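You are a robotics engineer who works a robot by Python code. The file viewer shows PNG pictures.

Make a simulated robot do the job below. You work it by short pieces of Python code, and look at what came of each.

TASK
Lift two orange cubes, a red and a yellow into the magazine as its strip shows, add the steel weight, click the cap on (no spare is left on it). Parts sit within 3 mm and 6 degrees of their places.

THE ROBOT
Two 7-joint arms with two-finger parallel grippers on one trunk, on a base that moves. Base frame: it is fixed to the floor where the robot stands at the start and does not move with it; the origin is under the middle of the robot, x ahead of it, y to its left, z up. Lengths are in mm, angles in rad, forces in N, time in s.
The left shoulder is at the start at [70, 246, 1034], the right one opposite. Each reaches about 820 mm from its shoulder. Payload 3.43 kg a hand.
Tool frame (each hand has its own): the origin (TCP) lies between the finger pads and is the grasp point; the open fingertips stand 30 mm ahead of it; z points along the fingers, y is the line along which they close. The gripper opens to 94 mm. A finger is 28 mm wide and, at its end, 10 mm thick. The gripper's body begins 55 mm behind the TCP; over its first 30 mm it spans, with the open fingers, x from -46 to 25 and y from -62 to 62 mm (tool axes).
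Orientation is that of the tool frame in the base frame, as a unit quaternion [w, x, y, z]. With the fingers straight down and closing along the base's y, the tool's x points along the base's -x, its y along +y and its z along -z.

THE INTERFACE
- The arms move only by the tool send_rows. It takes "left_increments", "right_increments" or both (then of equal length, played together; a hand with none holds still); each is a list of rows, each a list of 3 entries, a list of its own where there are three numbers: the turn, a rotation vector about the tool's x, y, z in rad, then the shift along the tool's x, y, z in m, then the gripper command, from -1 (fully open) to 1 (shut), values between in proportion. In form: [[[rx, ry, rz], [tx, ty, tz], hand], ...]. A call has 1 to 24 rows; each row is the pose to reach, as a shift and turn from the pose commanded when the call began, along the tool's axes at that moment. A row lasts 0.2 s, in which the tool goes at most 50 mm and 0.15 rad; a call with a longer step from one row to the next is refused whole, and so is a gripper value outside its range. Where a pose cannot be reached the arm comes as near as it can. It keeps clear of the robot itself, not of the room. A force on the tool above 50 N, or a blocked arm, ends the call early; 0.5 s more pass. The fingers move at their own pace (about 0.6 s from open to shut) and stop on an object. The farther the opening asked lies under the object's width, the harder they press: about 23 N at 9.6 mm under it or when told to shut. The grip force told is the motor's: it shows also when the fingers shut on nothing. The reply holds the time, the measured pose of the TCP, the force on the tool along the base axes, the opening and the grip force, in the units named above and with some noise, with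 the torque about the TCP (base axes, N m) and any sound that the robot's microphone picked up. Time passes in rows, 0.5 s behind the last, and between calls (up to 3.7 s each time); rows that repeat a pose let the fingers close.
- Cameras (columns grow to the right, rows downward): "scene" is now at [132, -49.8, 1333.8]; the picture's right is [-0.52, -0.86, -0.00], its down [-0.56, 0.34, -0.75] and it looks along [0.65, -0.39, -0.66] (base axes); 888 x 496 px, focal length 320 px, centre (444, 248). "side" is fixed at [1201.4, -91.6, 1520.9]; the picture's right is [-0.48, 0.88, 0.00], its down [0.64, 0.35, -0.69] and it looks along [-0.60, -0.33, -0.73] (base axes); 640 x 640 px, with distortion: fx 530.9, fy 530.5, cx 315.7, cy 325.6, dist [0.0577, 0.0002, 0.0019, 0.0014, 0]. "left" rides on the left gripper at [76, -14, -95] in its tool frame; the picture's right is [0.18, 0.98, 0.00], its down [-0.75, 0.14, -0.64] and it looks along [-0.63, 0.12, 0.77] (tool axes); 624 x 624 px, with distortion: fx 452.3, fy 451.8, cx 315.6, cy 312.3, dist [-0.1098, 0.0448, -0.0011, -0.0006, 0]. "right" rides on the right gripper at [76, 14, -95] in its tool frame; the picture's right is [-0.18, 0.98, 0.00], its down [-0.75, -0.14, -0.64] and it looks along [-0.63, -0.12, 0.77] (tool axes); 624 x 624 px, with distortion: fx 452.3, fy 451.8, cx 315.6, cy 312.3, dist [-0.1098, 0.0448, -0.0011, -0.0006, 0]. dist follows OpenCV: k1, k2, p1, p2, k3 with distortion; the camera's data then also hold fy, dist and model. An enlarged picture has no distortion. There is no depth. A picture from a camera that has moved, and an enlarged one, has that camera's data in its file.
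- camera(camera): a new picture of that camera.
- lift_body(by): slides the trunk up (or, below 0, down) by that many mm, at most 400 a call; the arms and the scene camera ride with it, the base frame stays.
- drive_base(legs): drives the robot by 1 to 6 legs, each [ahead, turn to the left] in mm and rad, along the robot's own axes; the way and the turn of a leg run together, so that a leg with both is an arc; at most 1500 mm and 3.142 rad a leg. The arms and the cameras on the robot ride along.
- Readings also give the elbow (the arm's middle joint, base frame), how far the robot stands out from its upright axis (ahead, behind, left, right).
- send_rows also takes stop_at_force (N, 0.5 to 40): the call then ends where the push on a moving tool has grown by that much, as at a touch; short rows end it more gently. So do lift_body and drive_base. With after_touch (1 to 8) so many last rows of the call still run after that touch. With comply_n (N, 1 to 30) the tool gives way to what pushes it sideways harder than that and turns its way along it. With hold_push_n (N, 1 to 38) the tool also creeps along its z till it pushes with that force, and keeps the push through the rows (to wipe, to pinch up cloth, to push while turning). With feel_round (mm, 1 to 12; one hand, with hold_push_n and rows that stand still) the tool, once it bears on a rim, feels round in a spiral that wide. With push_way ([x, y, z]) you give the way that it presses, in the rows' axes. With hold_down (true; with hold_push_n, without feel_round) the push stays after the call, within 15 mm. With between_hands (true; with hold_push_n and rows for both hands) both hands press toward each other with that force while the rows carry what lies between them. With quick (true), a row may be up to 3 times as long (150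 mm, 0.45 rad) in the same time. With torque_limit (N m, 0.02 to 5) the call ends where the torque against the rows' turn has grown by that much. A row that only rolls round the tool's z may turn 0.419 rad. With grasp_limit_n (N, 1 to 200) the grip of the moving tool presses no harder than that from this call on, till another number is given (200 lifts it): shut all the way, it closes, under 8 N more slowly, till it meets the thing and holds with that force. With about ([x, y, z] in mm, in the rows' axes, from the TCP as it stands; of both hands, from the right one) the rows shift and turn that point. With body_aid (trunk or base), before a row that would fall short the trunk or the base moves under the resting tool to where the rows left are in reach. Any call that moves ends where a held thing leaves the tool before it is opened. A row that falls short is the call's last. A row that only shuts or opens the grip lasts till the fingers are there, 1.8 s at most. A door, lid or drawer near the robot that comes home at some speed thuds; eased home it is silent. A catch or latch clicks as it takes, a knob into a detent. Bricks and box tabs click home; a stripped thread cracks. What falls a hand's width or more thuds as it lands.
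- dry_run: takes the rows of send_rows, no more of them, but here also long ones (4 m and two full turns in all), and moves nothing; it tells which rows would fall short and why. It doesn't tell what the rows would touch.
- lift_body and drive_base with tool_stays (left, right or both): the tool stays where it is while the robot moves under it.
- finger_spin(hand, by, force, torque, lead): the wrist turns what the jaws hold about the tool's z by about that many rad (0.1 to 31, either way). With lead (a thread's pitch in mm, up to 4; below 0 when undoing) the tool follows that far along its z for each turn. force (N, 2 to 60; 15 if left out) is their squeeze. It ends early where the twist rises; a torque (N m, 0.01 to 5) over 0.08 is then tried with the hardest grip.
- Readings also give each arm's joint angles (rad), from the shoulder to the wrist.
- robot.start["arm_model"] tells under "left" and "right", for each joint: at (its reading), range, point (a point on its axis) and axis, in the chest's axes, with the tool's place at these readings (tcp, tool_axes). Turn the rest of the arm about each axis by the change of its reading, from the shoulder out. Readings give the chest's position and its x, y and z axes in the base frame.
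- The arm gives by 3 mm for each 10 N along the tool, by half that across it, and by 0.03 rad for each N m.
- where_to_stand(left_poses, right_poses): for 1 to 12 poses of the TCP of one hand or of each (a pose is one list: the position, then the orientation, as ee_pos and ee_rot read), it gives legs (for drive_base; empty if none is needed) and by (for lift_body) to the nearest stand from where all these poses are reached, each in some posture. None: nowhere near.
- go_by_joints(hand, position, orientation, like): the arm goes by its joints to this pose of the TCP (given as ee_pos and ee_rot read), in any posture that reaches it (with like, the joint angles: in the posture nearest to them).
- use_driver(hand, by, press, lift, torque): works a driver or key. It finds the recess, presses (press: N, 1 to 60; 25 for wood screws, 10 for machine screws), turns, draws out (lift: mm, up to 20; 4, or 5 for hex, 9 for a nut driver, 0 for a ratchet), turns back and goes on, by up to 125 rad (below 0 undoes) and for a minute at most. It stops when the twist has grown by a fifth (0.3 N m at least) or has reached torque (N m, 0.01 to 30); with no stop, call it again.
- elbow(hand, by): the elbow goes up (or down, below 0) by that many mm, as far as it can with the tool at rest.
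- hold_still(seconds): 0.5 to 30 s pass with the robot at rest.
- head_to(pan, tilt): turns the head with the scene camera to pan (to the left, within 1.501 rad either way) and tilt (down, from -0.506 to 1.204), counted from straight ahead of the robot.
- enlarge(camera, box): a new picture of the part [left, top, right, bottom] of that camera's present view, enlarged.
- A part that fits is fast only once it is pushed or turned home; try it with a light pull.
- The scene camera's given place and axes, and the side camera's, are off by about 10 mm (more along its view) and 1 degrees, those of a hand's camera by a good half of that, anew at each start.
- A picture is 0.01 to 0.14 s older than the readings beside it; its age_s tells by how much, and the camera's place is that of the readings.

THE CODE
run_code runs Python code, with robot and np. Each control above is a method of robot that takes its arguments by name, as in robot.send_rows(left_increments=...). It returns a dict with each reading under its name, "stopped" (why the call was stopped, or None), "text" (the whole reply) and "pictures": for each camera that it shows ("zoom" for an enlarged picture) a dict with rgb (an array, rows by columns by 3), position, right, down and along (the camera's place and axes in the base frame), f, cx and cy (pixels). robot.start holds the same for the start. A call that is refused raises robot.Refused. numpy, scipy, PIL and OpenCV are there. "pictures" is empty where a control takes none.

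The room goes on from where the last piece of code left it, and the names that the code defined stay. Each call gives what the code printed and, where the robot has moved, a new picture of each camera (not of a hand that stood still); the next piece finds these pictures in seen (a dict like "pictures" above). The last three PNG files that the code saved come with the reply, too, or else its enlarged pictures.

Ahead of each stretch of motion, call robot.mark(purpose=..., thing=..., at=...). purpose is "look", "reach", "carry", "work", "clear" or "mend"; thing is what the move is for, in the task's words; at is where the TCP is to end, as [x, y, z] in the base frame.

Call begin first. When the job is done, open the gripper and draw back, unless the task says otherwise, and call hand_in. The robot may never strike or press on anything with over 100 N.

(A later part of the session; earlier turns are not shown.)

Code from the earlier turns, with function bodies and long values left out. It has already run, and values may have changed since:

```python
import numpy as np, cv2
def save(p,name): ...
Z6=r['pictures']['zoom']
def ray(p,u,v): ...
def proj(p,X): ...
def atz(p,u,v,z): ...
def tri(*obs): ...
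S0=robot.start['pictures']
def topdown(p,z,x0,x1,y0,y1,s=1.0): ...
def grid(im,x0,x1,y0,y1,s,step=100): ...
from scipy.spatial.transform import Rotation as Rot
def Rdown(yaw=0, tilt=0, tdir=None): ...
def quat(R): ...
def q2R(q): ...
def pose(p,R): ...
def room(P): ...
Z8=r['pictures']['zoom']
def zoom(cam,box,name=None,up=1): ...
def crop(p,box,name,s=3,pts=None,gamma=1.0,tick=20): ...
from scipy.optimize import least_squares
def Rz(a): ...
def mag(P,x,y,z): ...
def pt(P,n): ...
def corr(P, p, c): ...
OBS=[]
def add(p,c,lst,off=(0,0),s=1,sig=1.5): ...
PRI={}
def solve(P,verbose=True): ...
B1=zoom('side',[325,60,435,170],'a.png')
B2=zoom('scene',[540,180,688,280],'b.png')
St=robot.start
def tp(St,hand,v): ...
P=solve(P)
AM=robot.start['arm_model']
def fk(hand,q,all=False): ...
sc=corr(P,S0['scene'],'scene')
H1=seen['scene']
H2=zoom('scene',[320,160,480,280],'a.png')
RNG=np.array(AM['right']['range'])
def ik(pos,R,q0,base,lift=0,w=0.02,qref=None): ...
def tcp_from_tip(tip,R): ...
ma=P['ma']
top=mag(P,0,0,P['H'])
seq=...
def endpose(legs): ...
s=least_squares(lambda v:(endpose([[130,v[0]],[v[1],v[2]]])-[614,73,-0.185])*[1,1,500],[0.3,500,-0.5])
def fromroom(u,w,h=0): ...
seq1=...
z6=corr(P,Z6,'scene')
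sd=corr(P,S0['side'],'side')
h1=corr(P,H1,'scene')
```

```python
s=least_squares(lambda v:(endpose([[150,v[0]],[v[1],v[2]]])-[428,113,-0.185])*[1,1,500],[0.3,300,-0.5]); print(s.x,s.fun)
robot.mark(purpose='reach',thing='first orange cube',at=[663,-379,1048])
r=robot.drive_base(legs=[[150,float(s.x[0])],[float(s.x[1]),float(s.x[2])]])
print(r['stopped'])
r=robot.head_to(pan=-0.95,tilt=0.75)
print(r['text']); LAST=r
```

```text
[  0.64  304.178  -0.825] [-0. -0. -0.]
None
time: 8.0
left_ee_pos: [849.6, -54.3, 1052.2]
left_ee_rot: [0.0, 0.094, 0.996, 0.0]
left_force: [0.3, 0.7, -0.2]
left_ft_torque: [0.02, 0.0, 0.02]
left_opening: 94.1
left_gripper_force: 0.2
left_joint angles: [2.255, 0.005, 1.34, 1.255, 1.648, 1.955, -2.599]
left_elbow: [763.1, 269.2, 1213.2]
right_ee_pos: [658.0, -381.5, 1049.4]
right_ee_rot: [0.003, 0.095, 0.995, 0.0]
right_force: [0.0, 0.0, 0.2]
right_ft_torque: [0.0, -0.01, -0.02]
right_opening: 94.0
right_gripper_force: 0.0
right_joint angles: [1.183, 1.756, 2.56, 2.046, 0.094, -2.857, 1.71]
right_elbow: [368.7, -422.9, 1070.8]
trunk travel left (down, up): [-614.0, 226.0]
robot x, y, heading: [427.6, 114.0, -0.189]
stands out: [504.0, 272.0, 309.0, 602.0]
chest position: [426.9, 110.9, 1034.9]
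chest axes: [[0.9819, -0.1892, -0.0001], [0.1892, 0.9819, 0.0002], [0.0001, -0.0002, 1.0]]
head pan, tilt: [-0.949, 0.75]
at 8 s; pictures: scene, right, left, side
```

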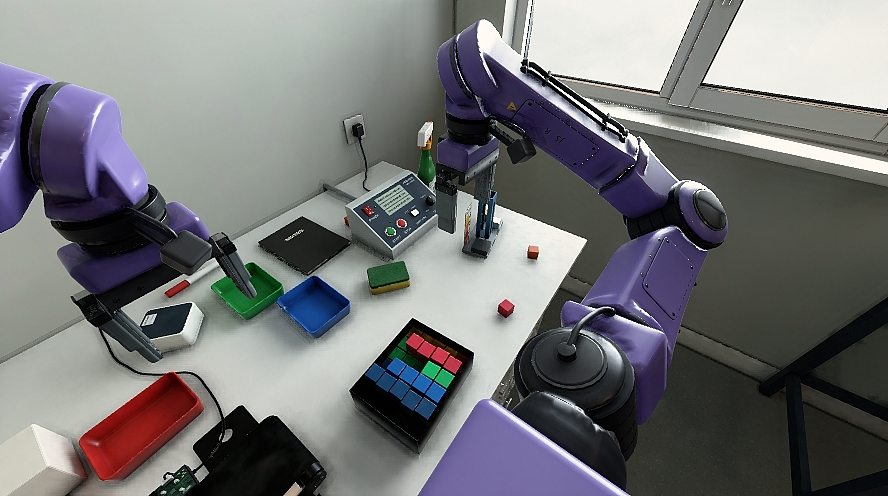

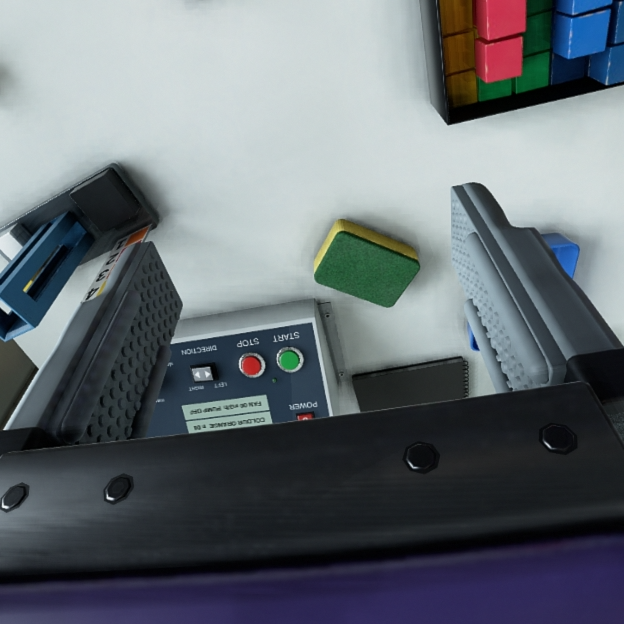

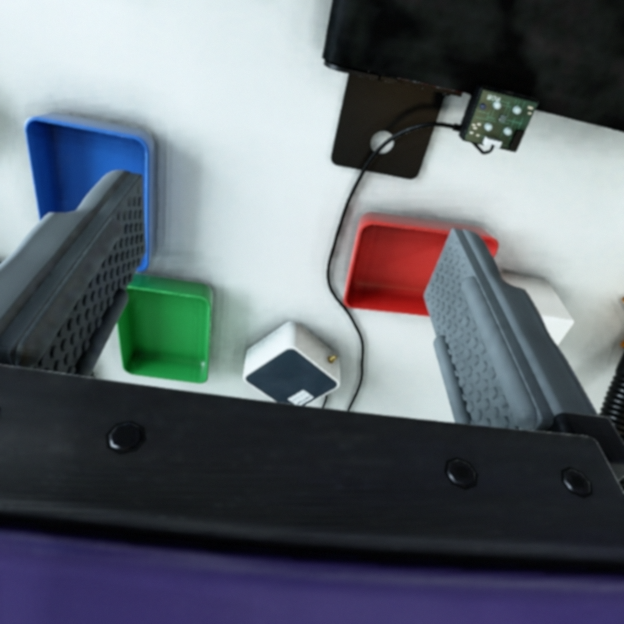

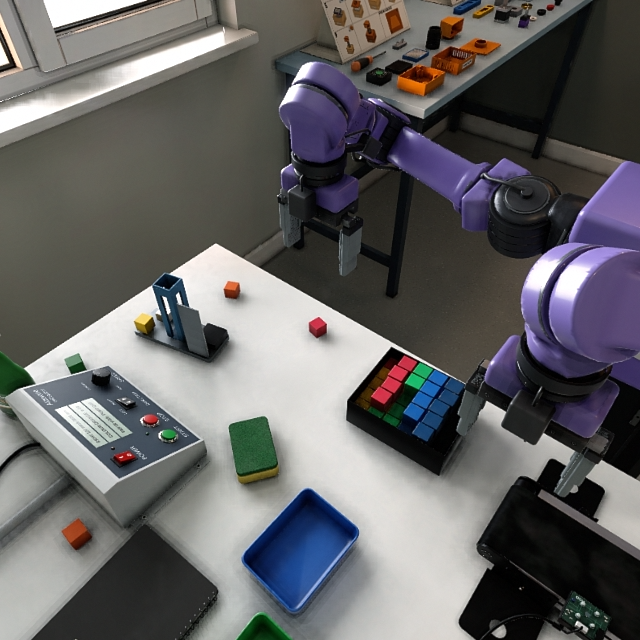

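```python
S1=LAST; C1=zoom('right',[0,150,200,350]); crop(C1,(0,0,624,624),'a.png',1.6,gamma=0.7,tick=40)
C2=zoom('side',[265,175,375,285]); 
R=q2R(S1['right_ee_rot']); p=np.array(S1['right_ee_pos'])
pts=np.array([p+R@np.array([x,y,30]) for x in(-14,14) for y in (-47,47)])
crop(C2,(0,0,640,640),'b.png',1.4,pts=proj(corr(P,C2,'side'),pts),gamma=0.7,tick=40)
C3=zoom('side',[40,370,150,480],'c.png')
```

```text
at 8 s; pictures: a.png, b.png, c.png
```

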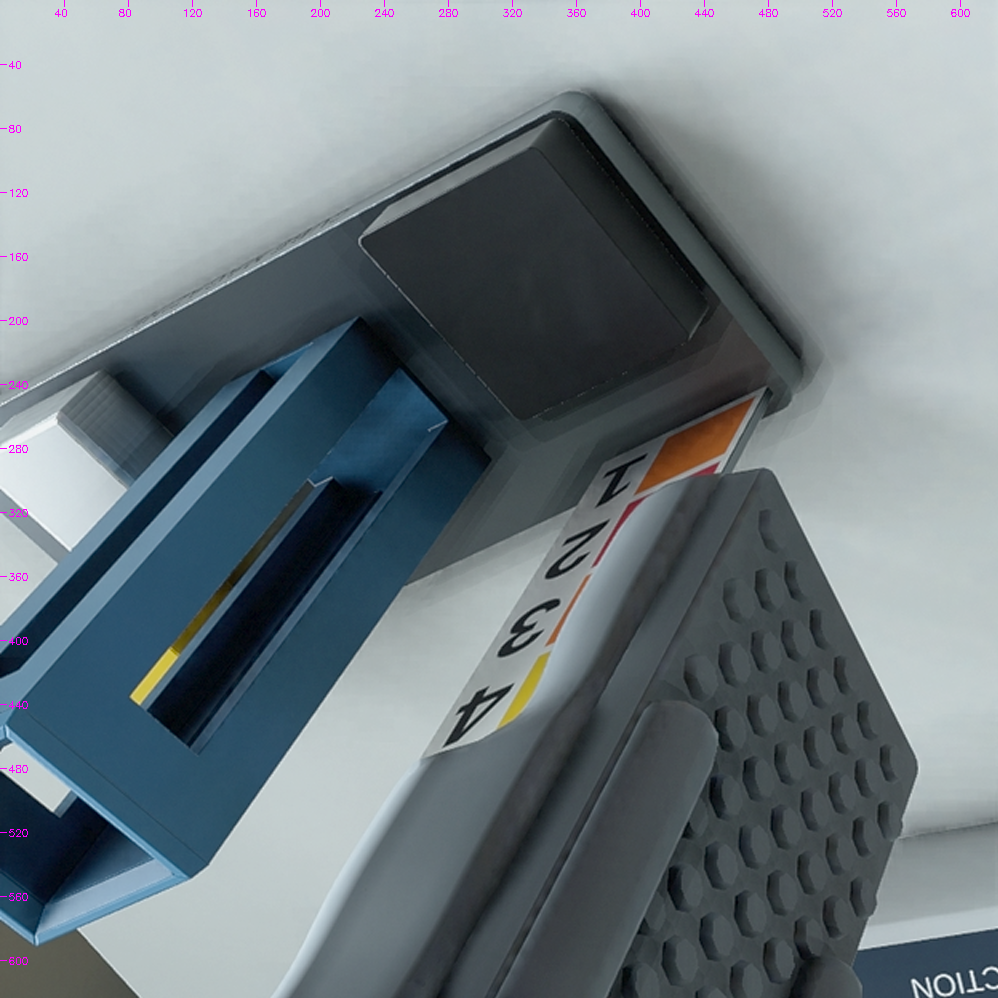

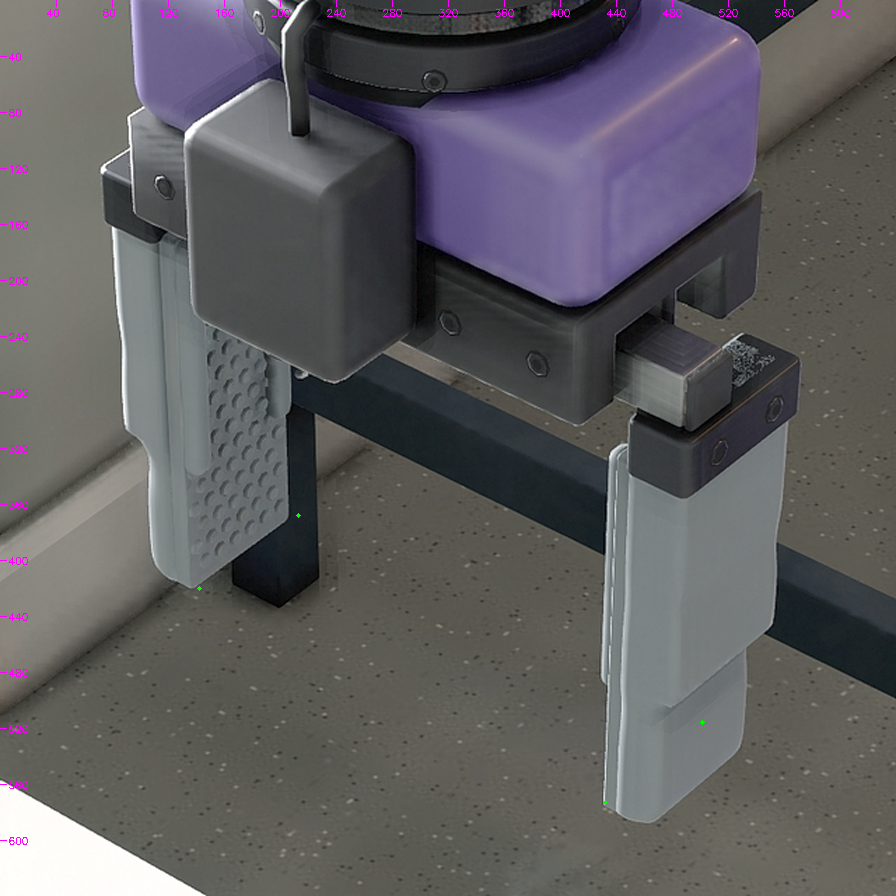

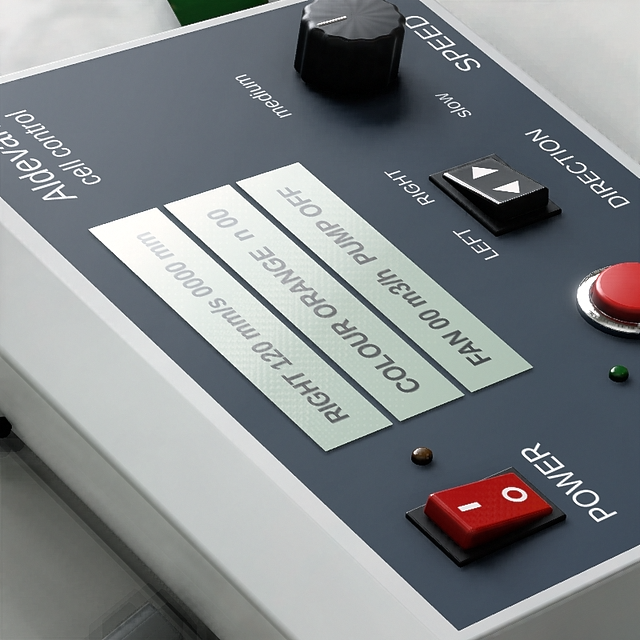

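```python
add(C1,'right',[(('cap',-1,-1,1),(357,239)),(('cap',-1,1,1),(536,146)),(('cap',1,1,1),(692,341)),(('cap',1,-1,1),(520,423)),
 (('tube',-1,1,0),(360,316)),(('tube',1,1,0),(491,459)),(('tube',1,1,1),(192,878)),(('tube',1,-1,1),(36,946)),(('tube',-1,1,1),(5,728)),(('w',-1,1,1),(56,415)),(('w',-1,1,0),(105,368))],(0,0),1.6,2)
add(C2,'side',[(('fix',tp(S1,'right',(-13.5,-47,30))),(192,589)),(('fix',tp(S1,'right',(13.5,-47,30))),(289,520)),(('fix',tp(S1,'right',(-13.5,47,30))),(604,805))],(0,0),1.4,4)
P=solve(P)
def cur(): return np.array(LAST['right_ee_pos'],float),q2R(LAST['right_ee_rot'])
GR=[-1.0]
def g(open_mm): return float(np.clip(1-2*open_mm/94,-1,1))
def plan(wps,smooth=0.5,hold=0,start=None):
    """wps: (pos,R,grip,speed mm/s); gives world samples each 0.2 s on a rounded, eased path"""
    p0,R0=start or cur(); T=[0.]; V=[np.r_[p0,0,0,0,GR[0]]]; Rp=R0
    for pos,R,gr,v in wps:
        rv=Rot.from_matrix(R0.T@R).as_rotvec()
        dt=max(np.linalg.norm(np.array(pos)-V[-1][:3])/v,np.linalg.norm(rv-V[-1][3:6])/0.65,0.02)
        T.append(T[-1]+dt); V.append(np.r_[pos,rv,V[-1][6] if gr is None else gr])
    T=np.array(T);V=np.array(V); tot=T[-1]+smooth; n=int(np.ceil(tot/0.2-1e-6)); out=[]
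    for i in range(1,n+1):
        ts=tot*i/n-np.linspace(0,smooth,21)
        s=np.array([np.interp(ts,T,V[:,k]).mean() for k in range(7)])
        out.append((s[:3],R0@Rot.from_rotvec(s[3:6]).as_matrix(),float(np.clip(s[6],-1,1))))
    return out+[out[-1]]*hold
def rows_of(samples,start=None):
    p0,R0=start or cur()
    return [[Rot.from_matrix(R0.T@R).as_rotvec().tolist(),(R0.T@(p-p0)/1000).tolist(),gr] for p,R,gr in samples]
def state(r):
    R=q2R(r['right_ee_rot'])
    print('t',r['time'],'stop',r['stopped'],'pos',r['right_ee_pos'],'z',R[:,2].round(3),'yaw',round(float(np.arctan2(-R[0,1],R[1,1])),3),'F',r['right_force'],'T',r['right_ft_torque'],'open',r['right_opening'],'gf',r['right_gripper_force'])
    print('  q',r['right_joint angles'],'elbow',r['right_elbow'],'chest',r['chest position'])
    extra=[l for l in r['text'].split('\n') if not l.startswith(('left_','right_','time','trunk','robot x','stands','chest','head'))]
    if extra: print('  ',extra)
def run(samples,**kw):
    global LAST
    rows=rows_of(samples); assert len(rows)<=24,len(rows)
    r=robot.send_rows(right_increments=rows,**kw); LAST=r; GR[0]=samples[-1][2]; state(r)
    p,R=cur(); print('  err',(p-samples[-1][0]).round(1),Rot.from_matrix(R@samples[-1][1].T).as_rotvec().round(3))
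    return r
def dry(samples): print(len(samples),robot.dry_run(right_increments=rows_of(samples))['text'])
o1=np.array([P['o1x'],P['o1y'],P['zt']]); Ro=Rdown(P['o1a'])
sm=plan([(o1+[0,10,170],Ro,g(50),210),(o1+[0,0,90],Ro,g(50),150)])
dry(sm)
```

```text
rms 0.64 bad []
zt=739.4±0.9, mx=705.2±0.9, my=-662.8±0.7, ma=0.058±0.005, pt=11.9±0.4, H=133.9±0.3, tw=18.1±0.1, tb=18.9±0.1, sx=31.2±0.4, sy0=40.0±0.4, sy1=83.8±0.4, sh=123.8±0.4, cx=-11.9±0.3, cy=63.3±0.3, ca=0.055±0.005, cw=22.2±0.1, ch=13.9±0.3, wx=-19.5±0.4, wy=-50.3±0.3, wa=0.054±0.009, ww=12.9±0.1, wh=18.8±0.3, yx=18.5±0.4, yy=-69.8±0.3, ya=0.061±0.010, c=25.2±0.1, o1x=558.3±0.9, o1y=-644.8±0.8, o1a=0.266±0.010, rx=567.9±0.9, ry=-433.7±0.6, ra=-0.401±0.006, o2x=1085.9±1.1, o2y=-545.6±1.2, o2a=-0.283±0.012, scene0=4.3±1.5, scene1=8.2±1.5, scene2=-13.3±1.5, scene3=18.7±2.0, scene4=-8.2±1.9, scene5=-10.6±1.6, side0=2.5±2.0, side1=-4.3±1.6, side2=5.6±1.4, side3=-5.4±1.8, side4=-3.7±2.0, side5=4.1±1.4, right0=1.5±1.2, right1=-2.3±1.1, right2=-1.9±0.9, right3=-7.5±1.8, right4=7.3±2.2, right5=12.5±1.4, left0=0.0±4.0, left1=0.0±4.0, left2=0.0±7.0, left3=0.0±8.0, left4=0.0±8.0, left5=0.0±8.0
13 every row is in reach
at 8 s; pictures: scene, side
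```

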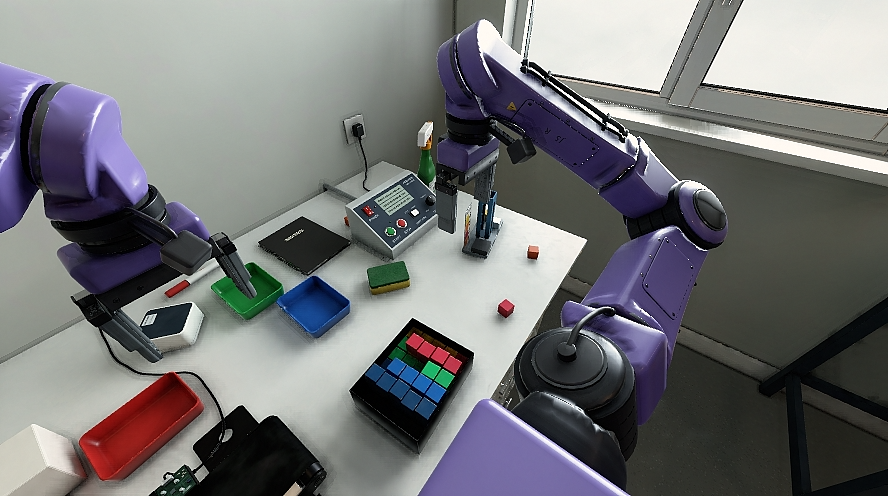

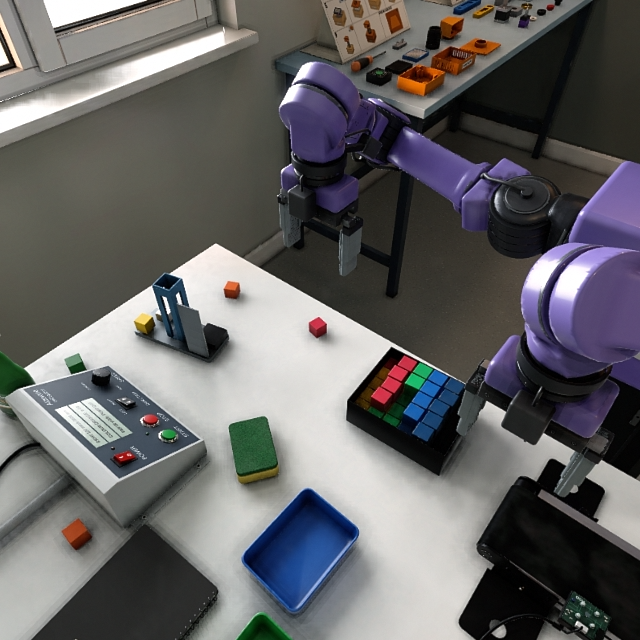

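```python
robot.mark(purpose='reach',thing='first orange cube',at=(o1+[0,0,42]).round().tolist())
r=run(sm)
def zoom_at(cam,X,half,name=None,s=1.5,gamma=0.8,pts=None):
    full=robot.camera(camera=cam)['pictures'][cam]
    u,v=proj(corr(P,full,cam),X)[0]; Hh,W=full['rgb'].shape[:2]
    hw=half*W/Hh
    l=int(np.clip(u-hw,0,W-2*hw)); t=int(np.clip(v-half,0,Hh-2*half))
    z=zoom(cam,[l,t,l+int(2*hw),t+2*half])
    if name: show(z,cam,name,pts,s,gamma)
    return z
def show(z,cam,name,pts=None,s=1.5,gamma=0.8):
    crop(z,(0,0,z['rgb'].shape[1],z['rgb'].shape[0]),name,s,pts=None if pts is None else proj(corr(P,z,cam),np.array(pts)),gamma=gamma,tick=40)
def corners(o): return [pt(P,(o,a,b,t)) for a in(-1,1) for b in(-1,1) for t in (0,1)]
D1=zoom_at('right',o1+[0,0,12],90,'a.png',pts=corners('o1')); S2=LAST
```

```text
t 11.1 stop None pos [558.5, -646.3, 829.8] z [ 0.  0. -1.] yaw 0.271 F [-0.1, -0.2, 0.5] T [-0.01, -0.02, 0.01] open 49.9 gf 0.0
  q [1.981, 1.951, 1.309, 1.417, -1.051, -2.049, -0.295] elbow [325.3, -405.6, 992.6] chest [427.7, 111.2, 1031.3]
   ["right joints allow a turn about the tool's z of: [3.316, -2.793]"]
  err [ 0.2 -1.5  0.4] [ 0.    -0.     0.005]
at 11 s; pictures: scene, right, side, a.png
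```

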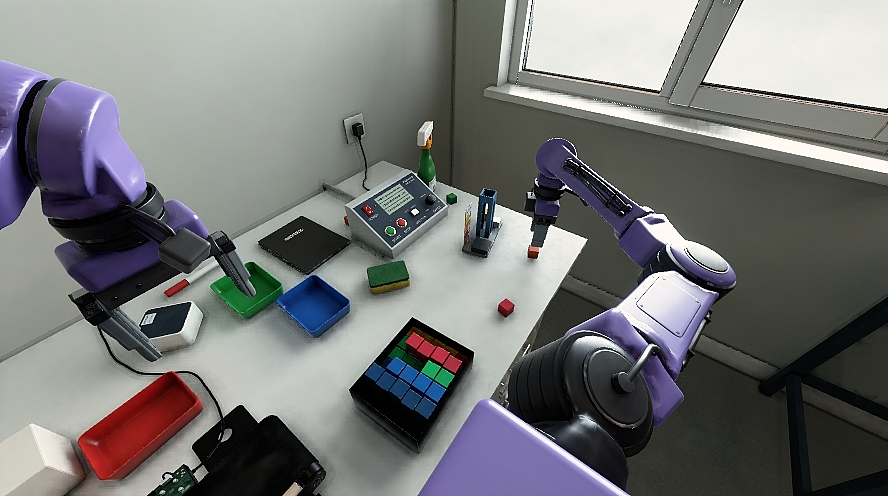

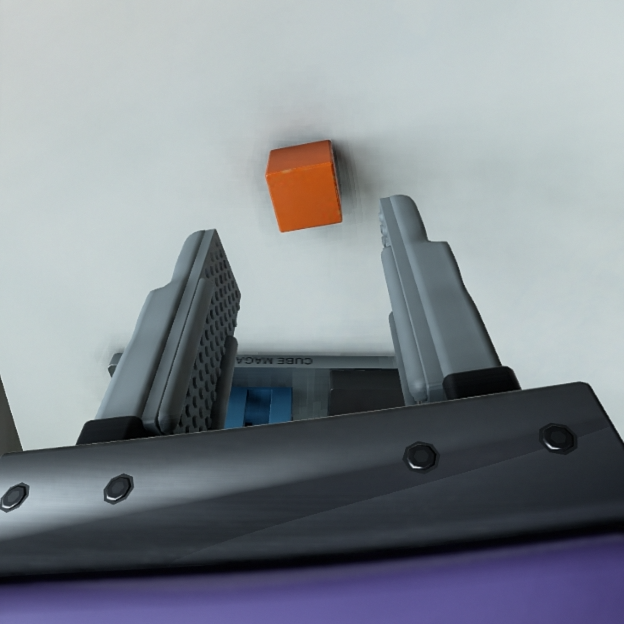

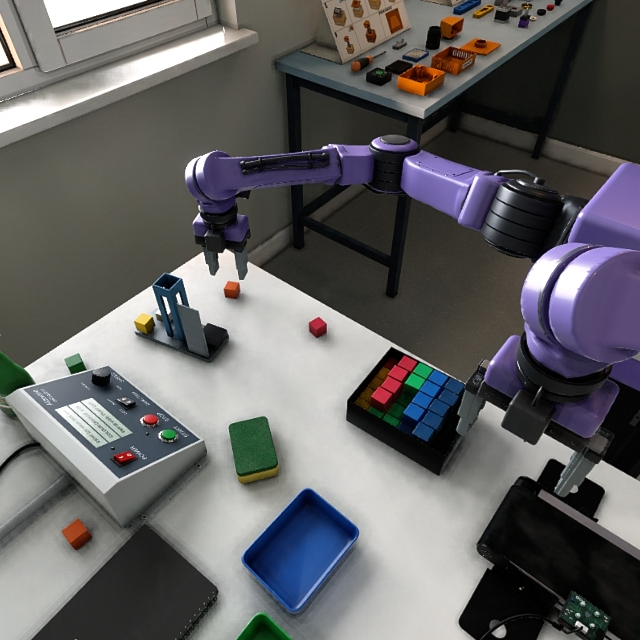

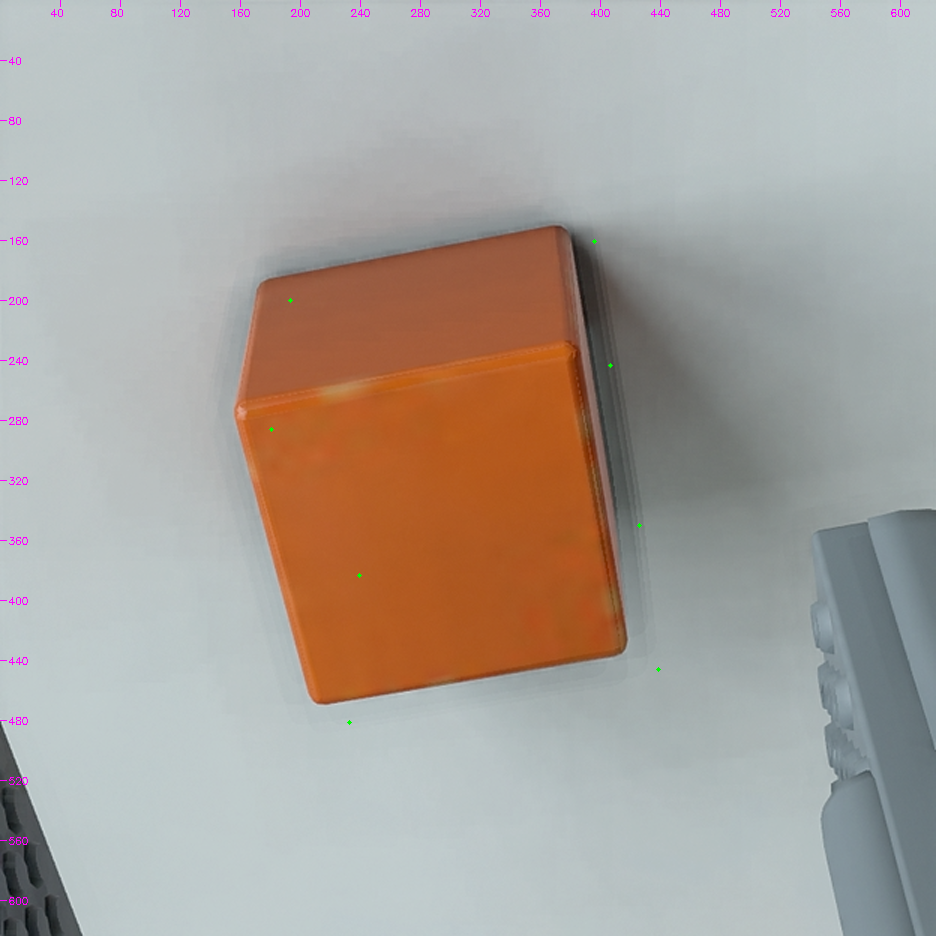

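```python
for S,pp in ((St,S0['right']),(S1,C1),(S2,D1)):
    R=q2R(S['right_ee_rot']); print(R.T@(pp['position']-np.array(S['right_ee_pos'])), R.T@pp['along'],R.T@pp['right'])
F1=zoom('right',[170,160,450,440])
op=S2['right_opening']/2
show(F1,'right','a.png',[tp(S2,'right',(x,y,30)) for x in(-14,14) for y in(-op,op)],s=2,gamma=0.7)
F2=zoom_at('side',np.array(tp(S2,'right',(0,0,20))),54,'b.png',pts=[tp(S2,'right',(x,y,30)) for x in(-14,14) for y in(-op,op)]+corners('o1'),gamma=0.7)
F3=zoom_at('scene',np.array(tp(S2,'right',(0,0,30))),42,'c.png',pts=[tp(S2,'right',(x,y,30)) for x in(-14,14) for y in(-op,op)]+corners('o1')+corners('tube')+corners('cap')+corners('w'),gamma=0.7)
```

```text
[ 77.986  14.749 -96.284] [-0.633 -0.121  0.765] [-0.187  0.982  0.   ]
[ 76.693  14.189 -96.852] [-0.632 -0.116  0.767] [-0.182  0.983 -0.001]
[ 76.238  14.73  -95.3  ] [-0.63  -0.122  0.767] [-0.187  0.982  0.003]
at 11 s; pictures: a.png, b.png, c.png
```

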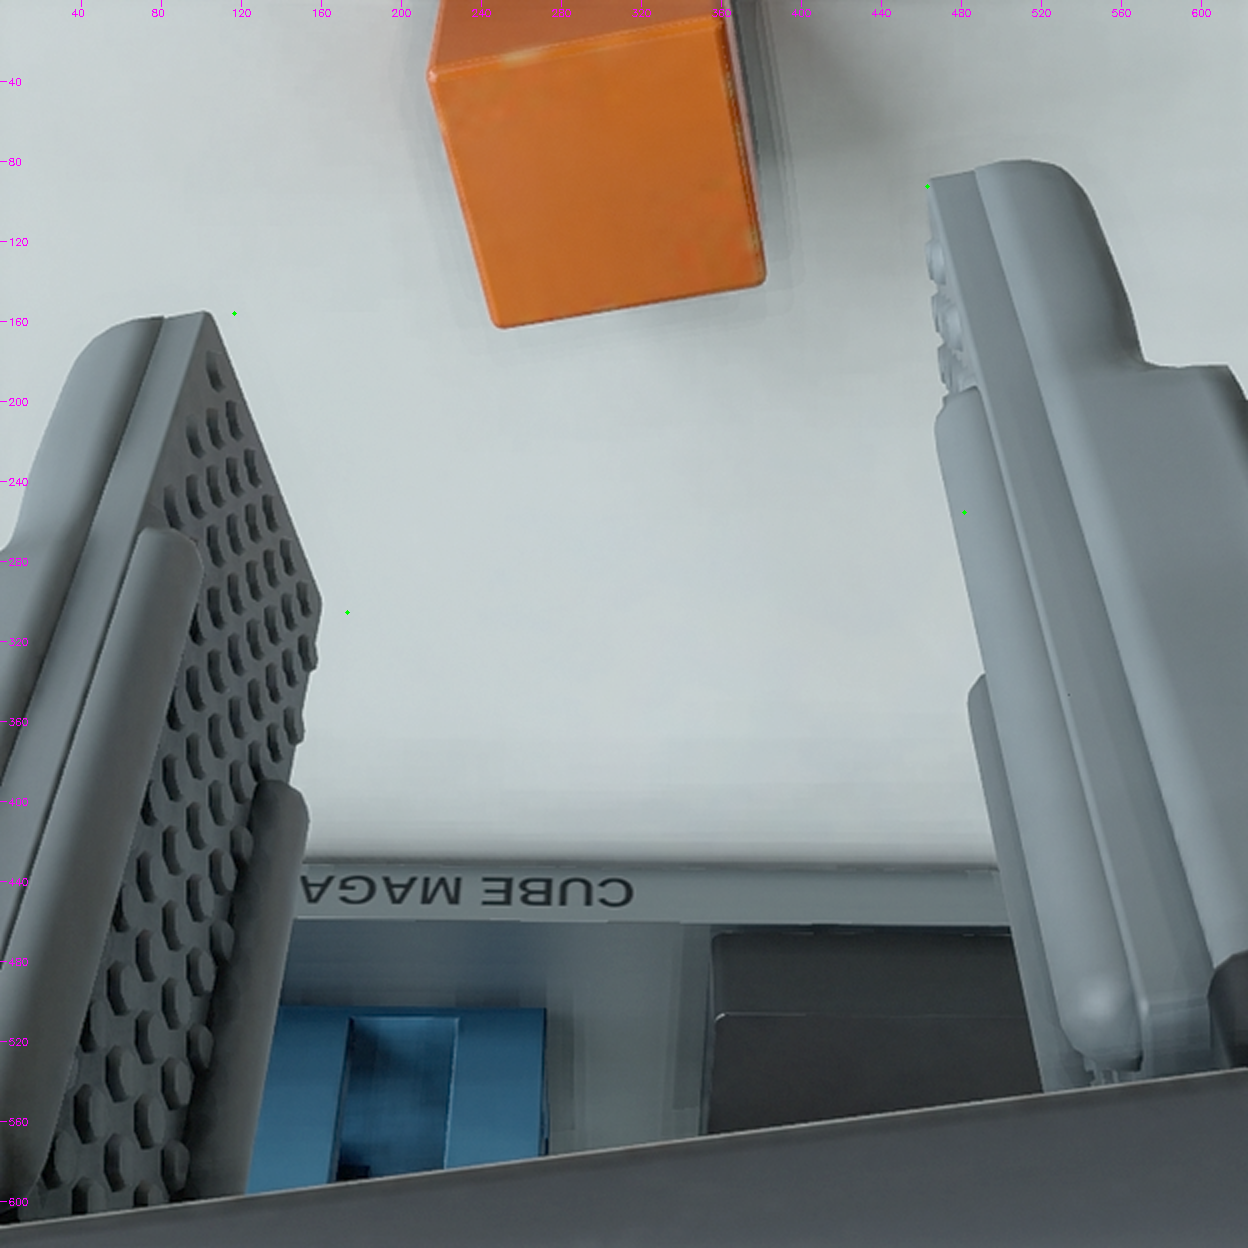

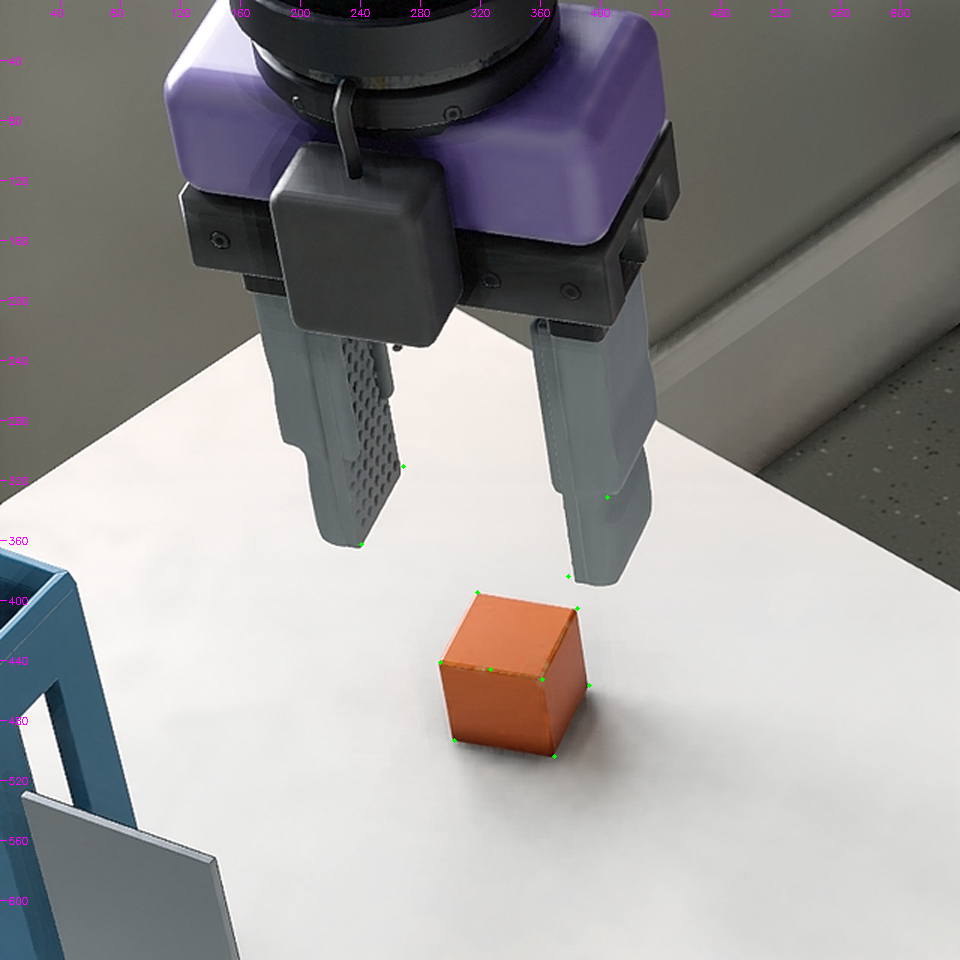

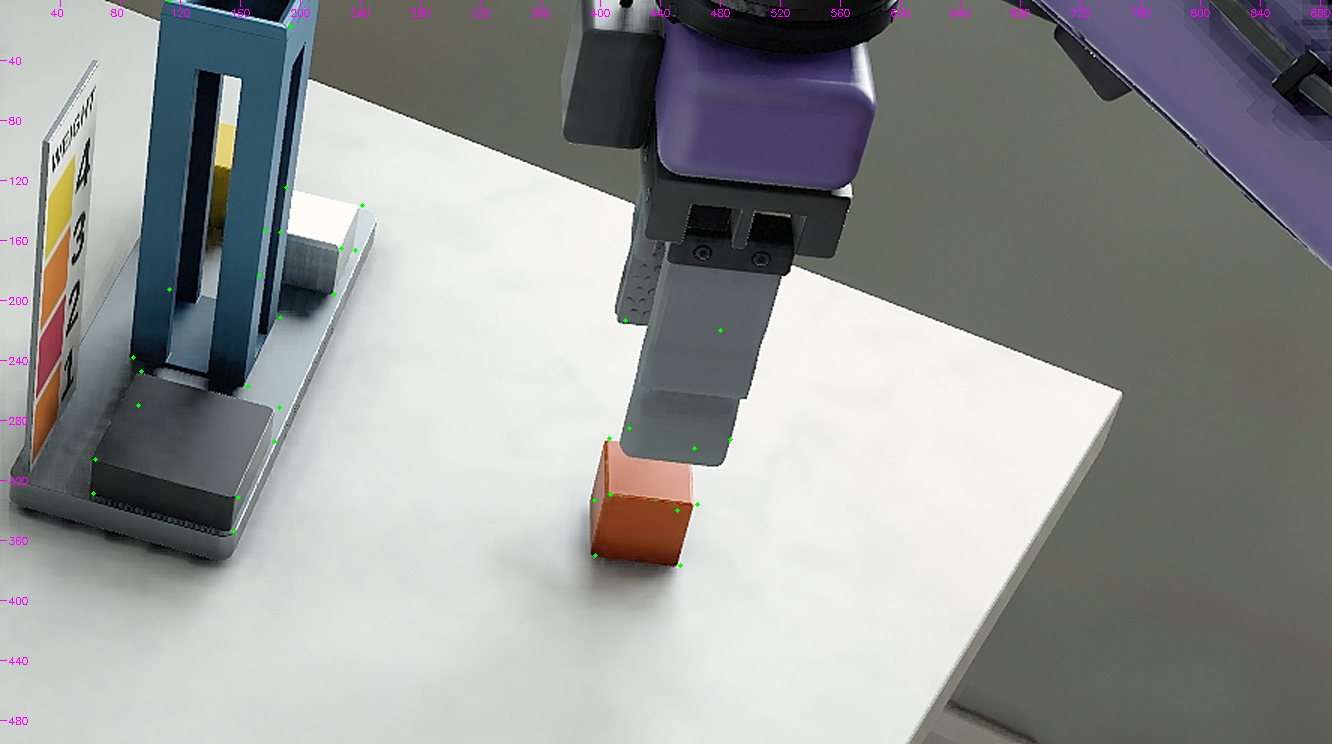

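```python
STN={}
def station(name,S):
    STN[name]=(np.array(S['right_ee_pos'],float),q2R(S['right_ee_rot']),S['right_opening'])
    for k in range(6): P[f'{name}_{k}']=0.; PRI[f'{name}_{k}']=(0,0.9 if k<3 else 3.5)
def tool(P,name):
    p,R,_=STN[name]
    return p+np.array([P[f'{name}_{k}'] for k in range(3)]), Rot.from_rotvec(np.array([P[f'{name}_{k}'] for k in (3,4,5)])/1000).as_matrix()@R
CM=np.array([[-0.185,0.982,0.001],[-0.753,-0.141,-0.643],[-0.631,-0.120,0.7665]]).T
U,_,Vt=np.linalg.svd(CM); CM=U@Vt; CP=np.array([76.5,14.4,-95.7])
_corr0=corr; _pt0=pt
def corr(P,p,c):
    if c in STN:
        t,R=tool(P,c); q=dict(p); q['position']=t+R@CP; q['right'],q['down'],q['along']=(R@CM).T
        return _corr0(P,q,'right')
    return _corr0(P,p,c)
def pt(P,n):
    if n[0]=='fin':
        t,R=tool(P,n[1]); return t+R@np.array([n[2]*P['fx'],n[3]*(STN[n[1]][2]/2+P['fg']),P['fz']])
    if n[0]=='held':   # ('held',station,object,sx,sy,top): a part in the hand, its pose in tool axes
        t,R=tool(P,n[1]); o=n[2]; hw,hh=SZ(P,o)
        Rl=Rot.from_rotvec([P[o+'hra'],P[o+'hpa'],P[o+'hya']]).as_matrix()
        return t+R@(np.array([P[o+'hx'],P[o+'hy'],P[o+'hz']])+Rl@np.array([-n[3]*hw,n[4]*hw,(0.5-n[5])*hh]))
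    if n[0]=='tin': return mag(P,n[1]*P['ti'],n[2]*P['ti'],P['H']-P['td'])
    return _pt0(P,n)
def SZ(P,o): return (P['cw'],P['ch']) if o=='cap' else (P['ww'],P['wh']) if o=='w' else (P['c']/2,P['c'])
P.update(fx=13.5,fg=1.0,fz=30.); PRI.update(fx=(13.5,0.5),fg=(1,0.7),fz=(30,0.4))
station('s0',St);station('s1',S1);station('s2',S2)
new=[]
for p,c,n,uv,sig in OBS:
    if c=='right': c='s1' if p is C1 else 's0'
    if n[0]=='fix': continue
    new.append((p,c,n,uv,sig))
OBS[:]=new
add(B1,'side',[(('fin','s0',-1,-1),(211,663)),(('fin','s0',1,-1),(262,617)),(('fin','s0',-1,1),(594,764))],(0,0),1.4,2)
add(B2,'scene',[(('fin','s0',-1,-1),(591,383)),(('fin','s0',1,-1),(694,448))],(0,0),1.4,2)
add(C2,'side',[(('fin','s1',-1,-1),(192,589)),(('fin','s1',1,-1),(289,520)),(('fin','s1',-1,1),(604,805))],(0,0),1.4,2)
add(C1,'s1',[(('fin','s1',1,-1),(770,467)),(('fin','s1',-1,-1),(919,765))],(0,0),1.6,2)
add(S0['right'],'s0',[(('fin','s0',1,1),(451,186))],sig=1)
add(F1,'s2',[(('fin','s2',1,-1),(208,310)),(('fin','s2',-1,-1),(323,601)),(('fin','s2',1,1),(930,178)),(('tube',-1,1,0),(546,1008)),(('cap',-1,-1,1),(713,1015))],(0,0),2,1.2)
add(F2,'side',[(('fin','s2',-1,-1),(358,548)),(('fin','s2',1,-1),(401,470)),(('fin','s2',-1,1),(575,583))],(0,0),1.5,1.5)
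add(F3,'scene',[(('fin','s2',-1,-1),(615,321)),(('o1',1,1,1),(607,493)),(('o1',-1,1,1),(694,504)),(('o1',1,1,0),(591,556)),(('o1',-1,1,0),(678,567)),(('o1',1,-1,1),(605,440)),
  (('tube',-1,1,1),(287,28)),(('tube',-1,1,0),(245,387)),(('cap',1,1,1),(92,459)),(('cap',-1,1,1),(236,498)),(('cap',-1,-1,1),(275,407)),(('w',-1,1,1),(339,248)),(('w',-1,-1,1),(358,204)),(('w',-1,1,0),(333,294))],(0,0),1.5,2)
add(D1,'s2',[(('o1',-1,-1,0),(259,281)),(('o1',-1,1,0),(566,223)),(('o1',-1,-1,1),(235,409)),(('o1',-1,1,1),(576,347)),(('o1',1,1,1),(629,654)),(('o1',1,-1,1),(312,707))],(0,0),1.5,2)
P=solve(P)
for nm,pp in (('s0',S0['right']),('s1',C1),('s2',D1)):
    t,R=tool(P,nm); print(nm,R.T@(pp['position']-t))
```

```text
rms 0.61 bad []
zt=739.5±0.9, mx=706.1±0.8, my=-663.9±0.7, ma=0.057±0.005, pt=12.0±0.4, H=134.0±0.4, tw=18.2±0.1, tb=19.0±0.1, sx=31.3±0.4, sy0=40.0±0.4, sy1=84.0±0.4, sh=124.0±0.5, cx=-11.9±0.3, cy=63.3±0.3, ca=0.057±0.005, cw=22.3±0.1, ch=13.8±0.3, wx=-19.5±0.4, wy=-50.4±0.3, wa=0.056±0.009, ww=12.9±0.1, wh=18.9±0.3, yx=18.6±0.4, yy=-70.0±0.3, ya=0.060±0.010, c=25.3±0.1, o1x=558.9±0.6, o1y=-646.0±0.5, o1a=0.262±0.006, rx=568.7±0.7, ry=-434.4±0.6, ra=-0.400±0.006, o2x=1087.7±1.6, o2y=-546.5±1.6, o2a=-0.283±0.012, scene0=4.9±1.8, scene1=7.0±1.4, scene2=-14.7±2.1, scene3=18.3±1.6, scene4=-8.9±2.0, scene5=-10.3±1.8, side0=1.3±2.3, side1=-3.1±1.9, side2=3.2±2.7, side3=-4.5±1.7, side4=-3.4±2.0, side5=4.6±1.9, right0=2.7±0.4, right1=-1.6±0.5, right2=-2.2±0.7, right3=-6.5±2.6, right4=5.3±2.4, right5=11.9±2.0, left0=0.0±4.0, left1=0.0±4.0, left2=-0.0±7.0, left3=0.0±8.0, left4=-0.0±8.0, left5=0.0±8.0, fx=13.7±0.1, fg=1.1±0.1, fz=30.0±0.4, s0_0=-0.3±0.7, s0_1=-0.2±0.6, s0_2=0.6±0.7, s0_3=-0.8±2.2, s0_4=-2.4±2.5, s0_5=-2.3±2.2, s1_0=0.9±0.8, s1_1=-0.9±0.7, s1_2=-0.2±0.7, s1_3=0.8±2.3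, s1_4=-0.7±2.6, s1_5=3.0±2.6, s2_0=1.6±0.6, s2_1=0.5±0.5, s2_2=-0.3±0.7, s2_3=-0.0±3.0, s2_4=0.5±2.8, s2_5=0.2±2.6
s0 [ 77.515  14.676 -95.891]
s1 [ 77.668  15.228 -97.095]
s2 [ 77.914  14.714 -95.563]
at 11 s; pictures: none, as the robot has not moved
```

```python
def bias(name): return np.array([P[f'{name}_{k}'] for k in range(3)])
o1=np.array([P['o1x'],P['o1y'],P['zt']]); Ro=Rdown(P['o1a']); pg=o1+[0,0,42]-bias('s2')*0.7
sm=plan([(pg,Ro,g(40),90)],smooth=0.4)+[(pg,Ro,1.0)]*2
r=run(sm); S3=LAST
assert 20<r['right_opening']<28
top=mag(P,0,0,P['H']); Rm=Rdown(P['ma'])
robot.mark(purpose='carry',thing='first orange cube',at=(top+[0,0,33]).round().tolist())
r=run(plan([(pg+[0,0,70],Ro,1,180),(top+[-75,8,72],Rm,1,210),(top+[0,0,58],Rm,1,130)])); S4=LAST
station('s4',S4)
G1=zoom_at('right',np.array(tp(S4,'right',(0,0,45))),110,'a.png',pts=corners('tube'))
G2=zoom_at('side',top+[0,0,0],54,'b.png',pts=corners('tube'))
G3=zoom_at('scene',top+[0,0,0],42,'c.png',pts=corners('tube'))
```

```text
t 13.1 stop None pos [558.5, -645.0, 781.8] z [-0.002 -0.    -1.   ] yaw 0.259 F [-0.1, -0.1, 0.1] T [0.03, 0.02, -0.03] open 25.0 gf 23.0
  q [2.061, 1.965, 1.124, 1.391, -1.154, -1.88, -0.382] elbow [326.7, -404.7, 982.7] chest [426.4, 111.7, 1036.2]
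   ["right joints allow a turn about the tool's z of: [3.491, -2.618]"]
  err [0.7 1.3 0.1] [-0.     0.002 -0.003]
t 15.8 stop None pos [706.2, -664.7, 943.2] z [ 0.004  0.    -1.   ] yaw 0.054 F [1.1, -0.3, -0.2] T [-0.03, -0.03, 0.03] open 25.0 gf 23.0
  q [1.93, 1.386, 1.452, 0.895, -0.859, -2.248, 0.059] elbow [473.0, -431.4, 1061.4] chest [426.4, 111.7, 1036.2]
   ["right joints allow a turn about the tool's z of: [2.967, -3.142]"]
  err [ 0.1 -0.8 -0.3] [ 0.    -0.004 -0.003]
at 16 s; pictures: scene, right, side, a.png, b.png, c.png
```

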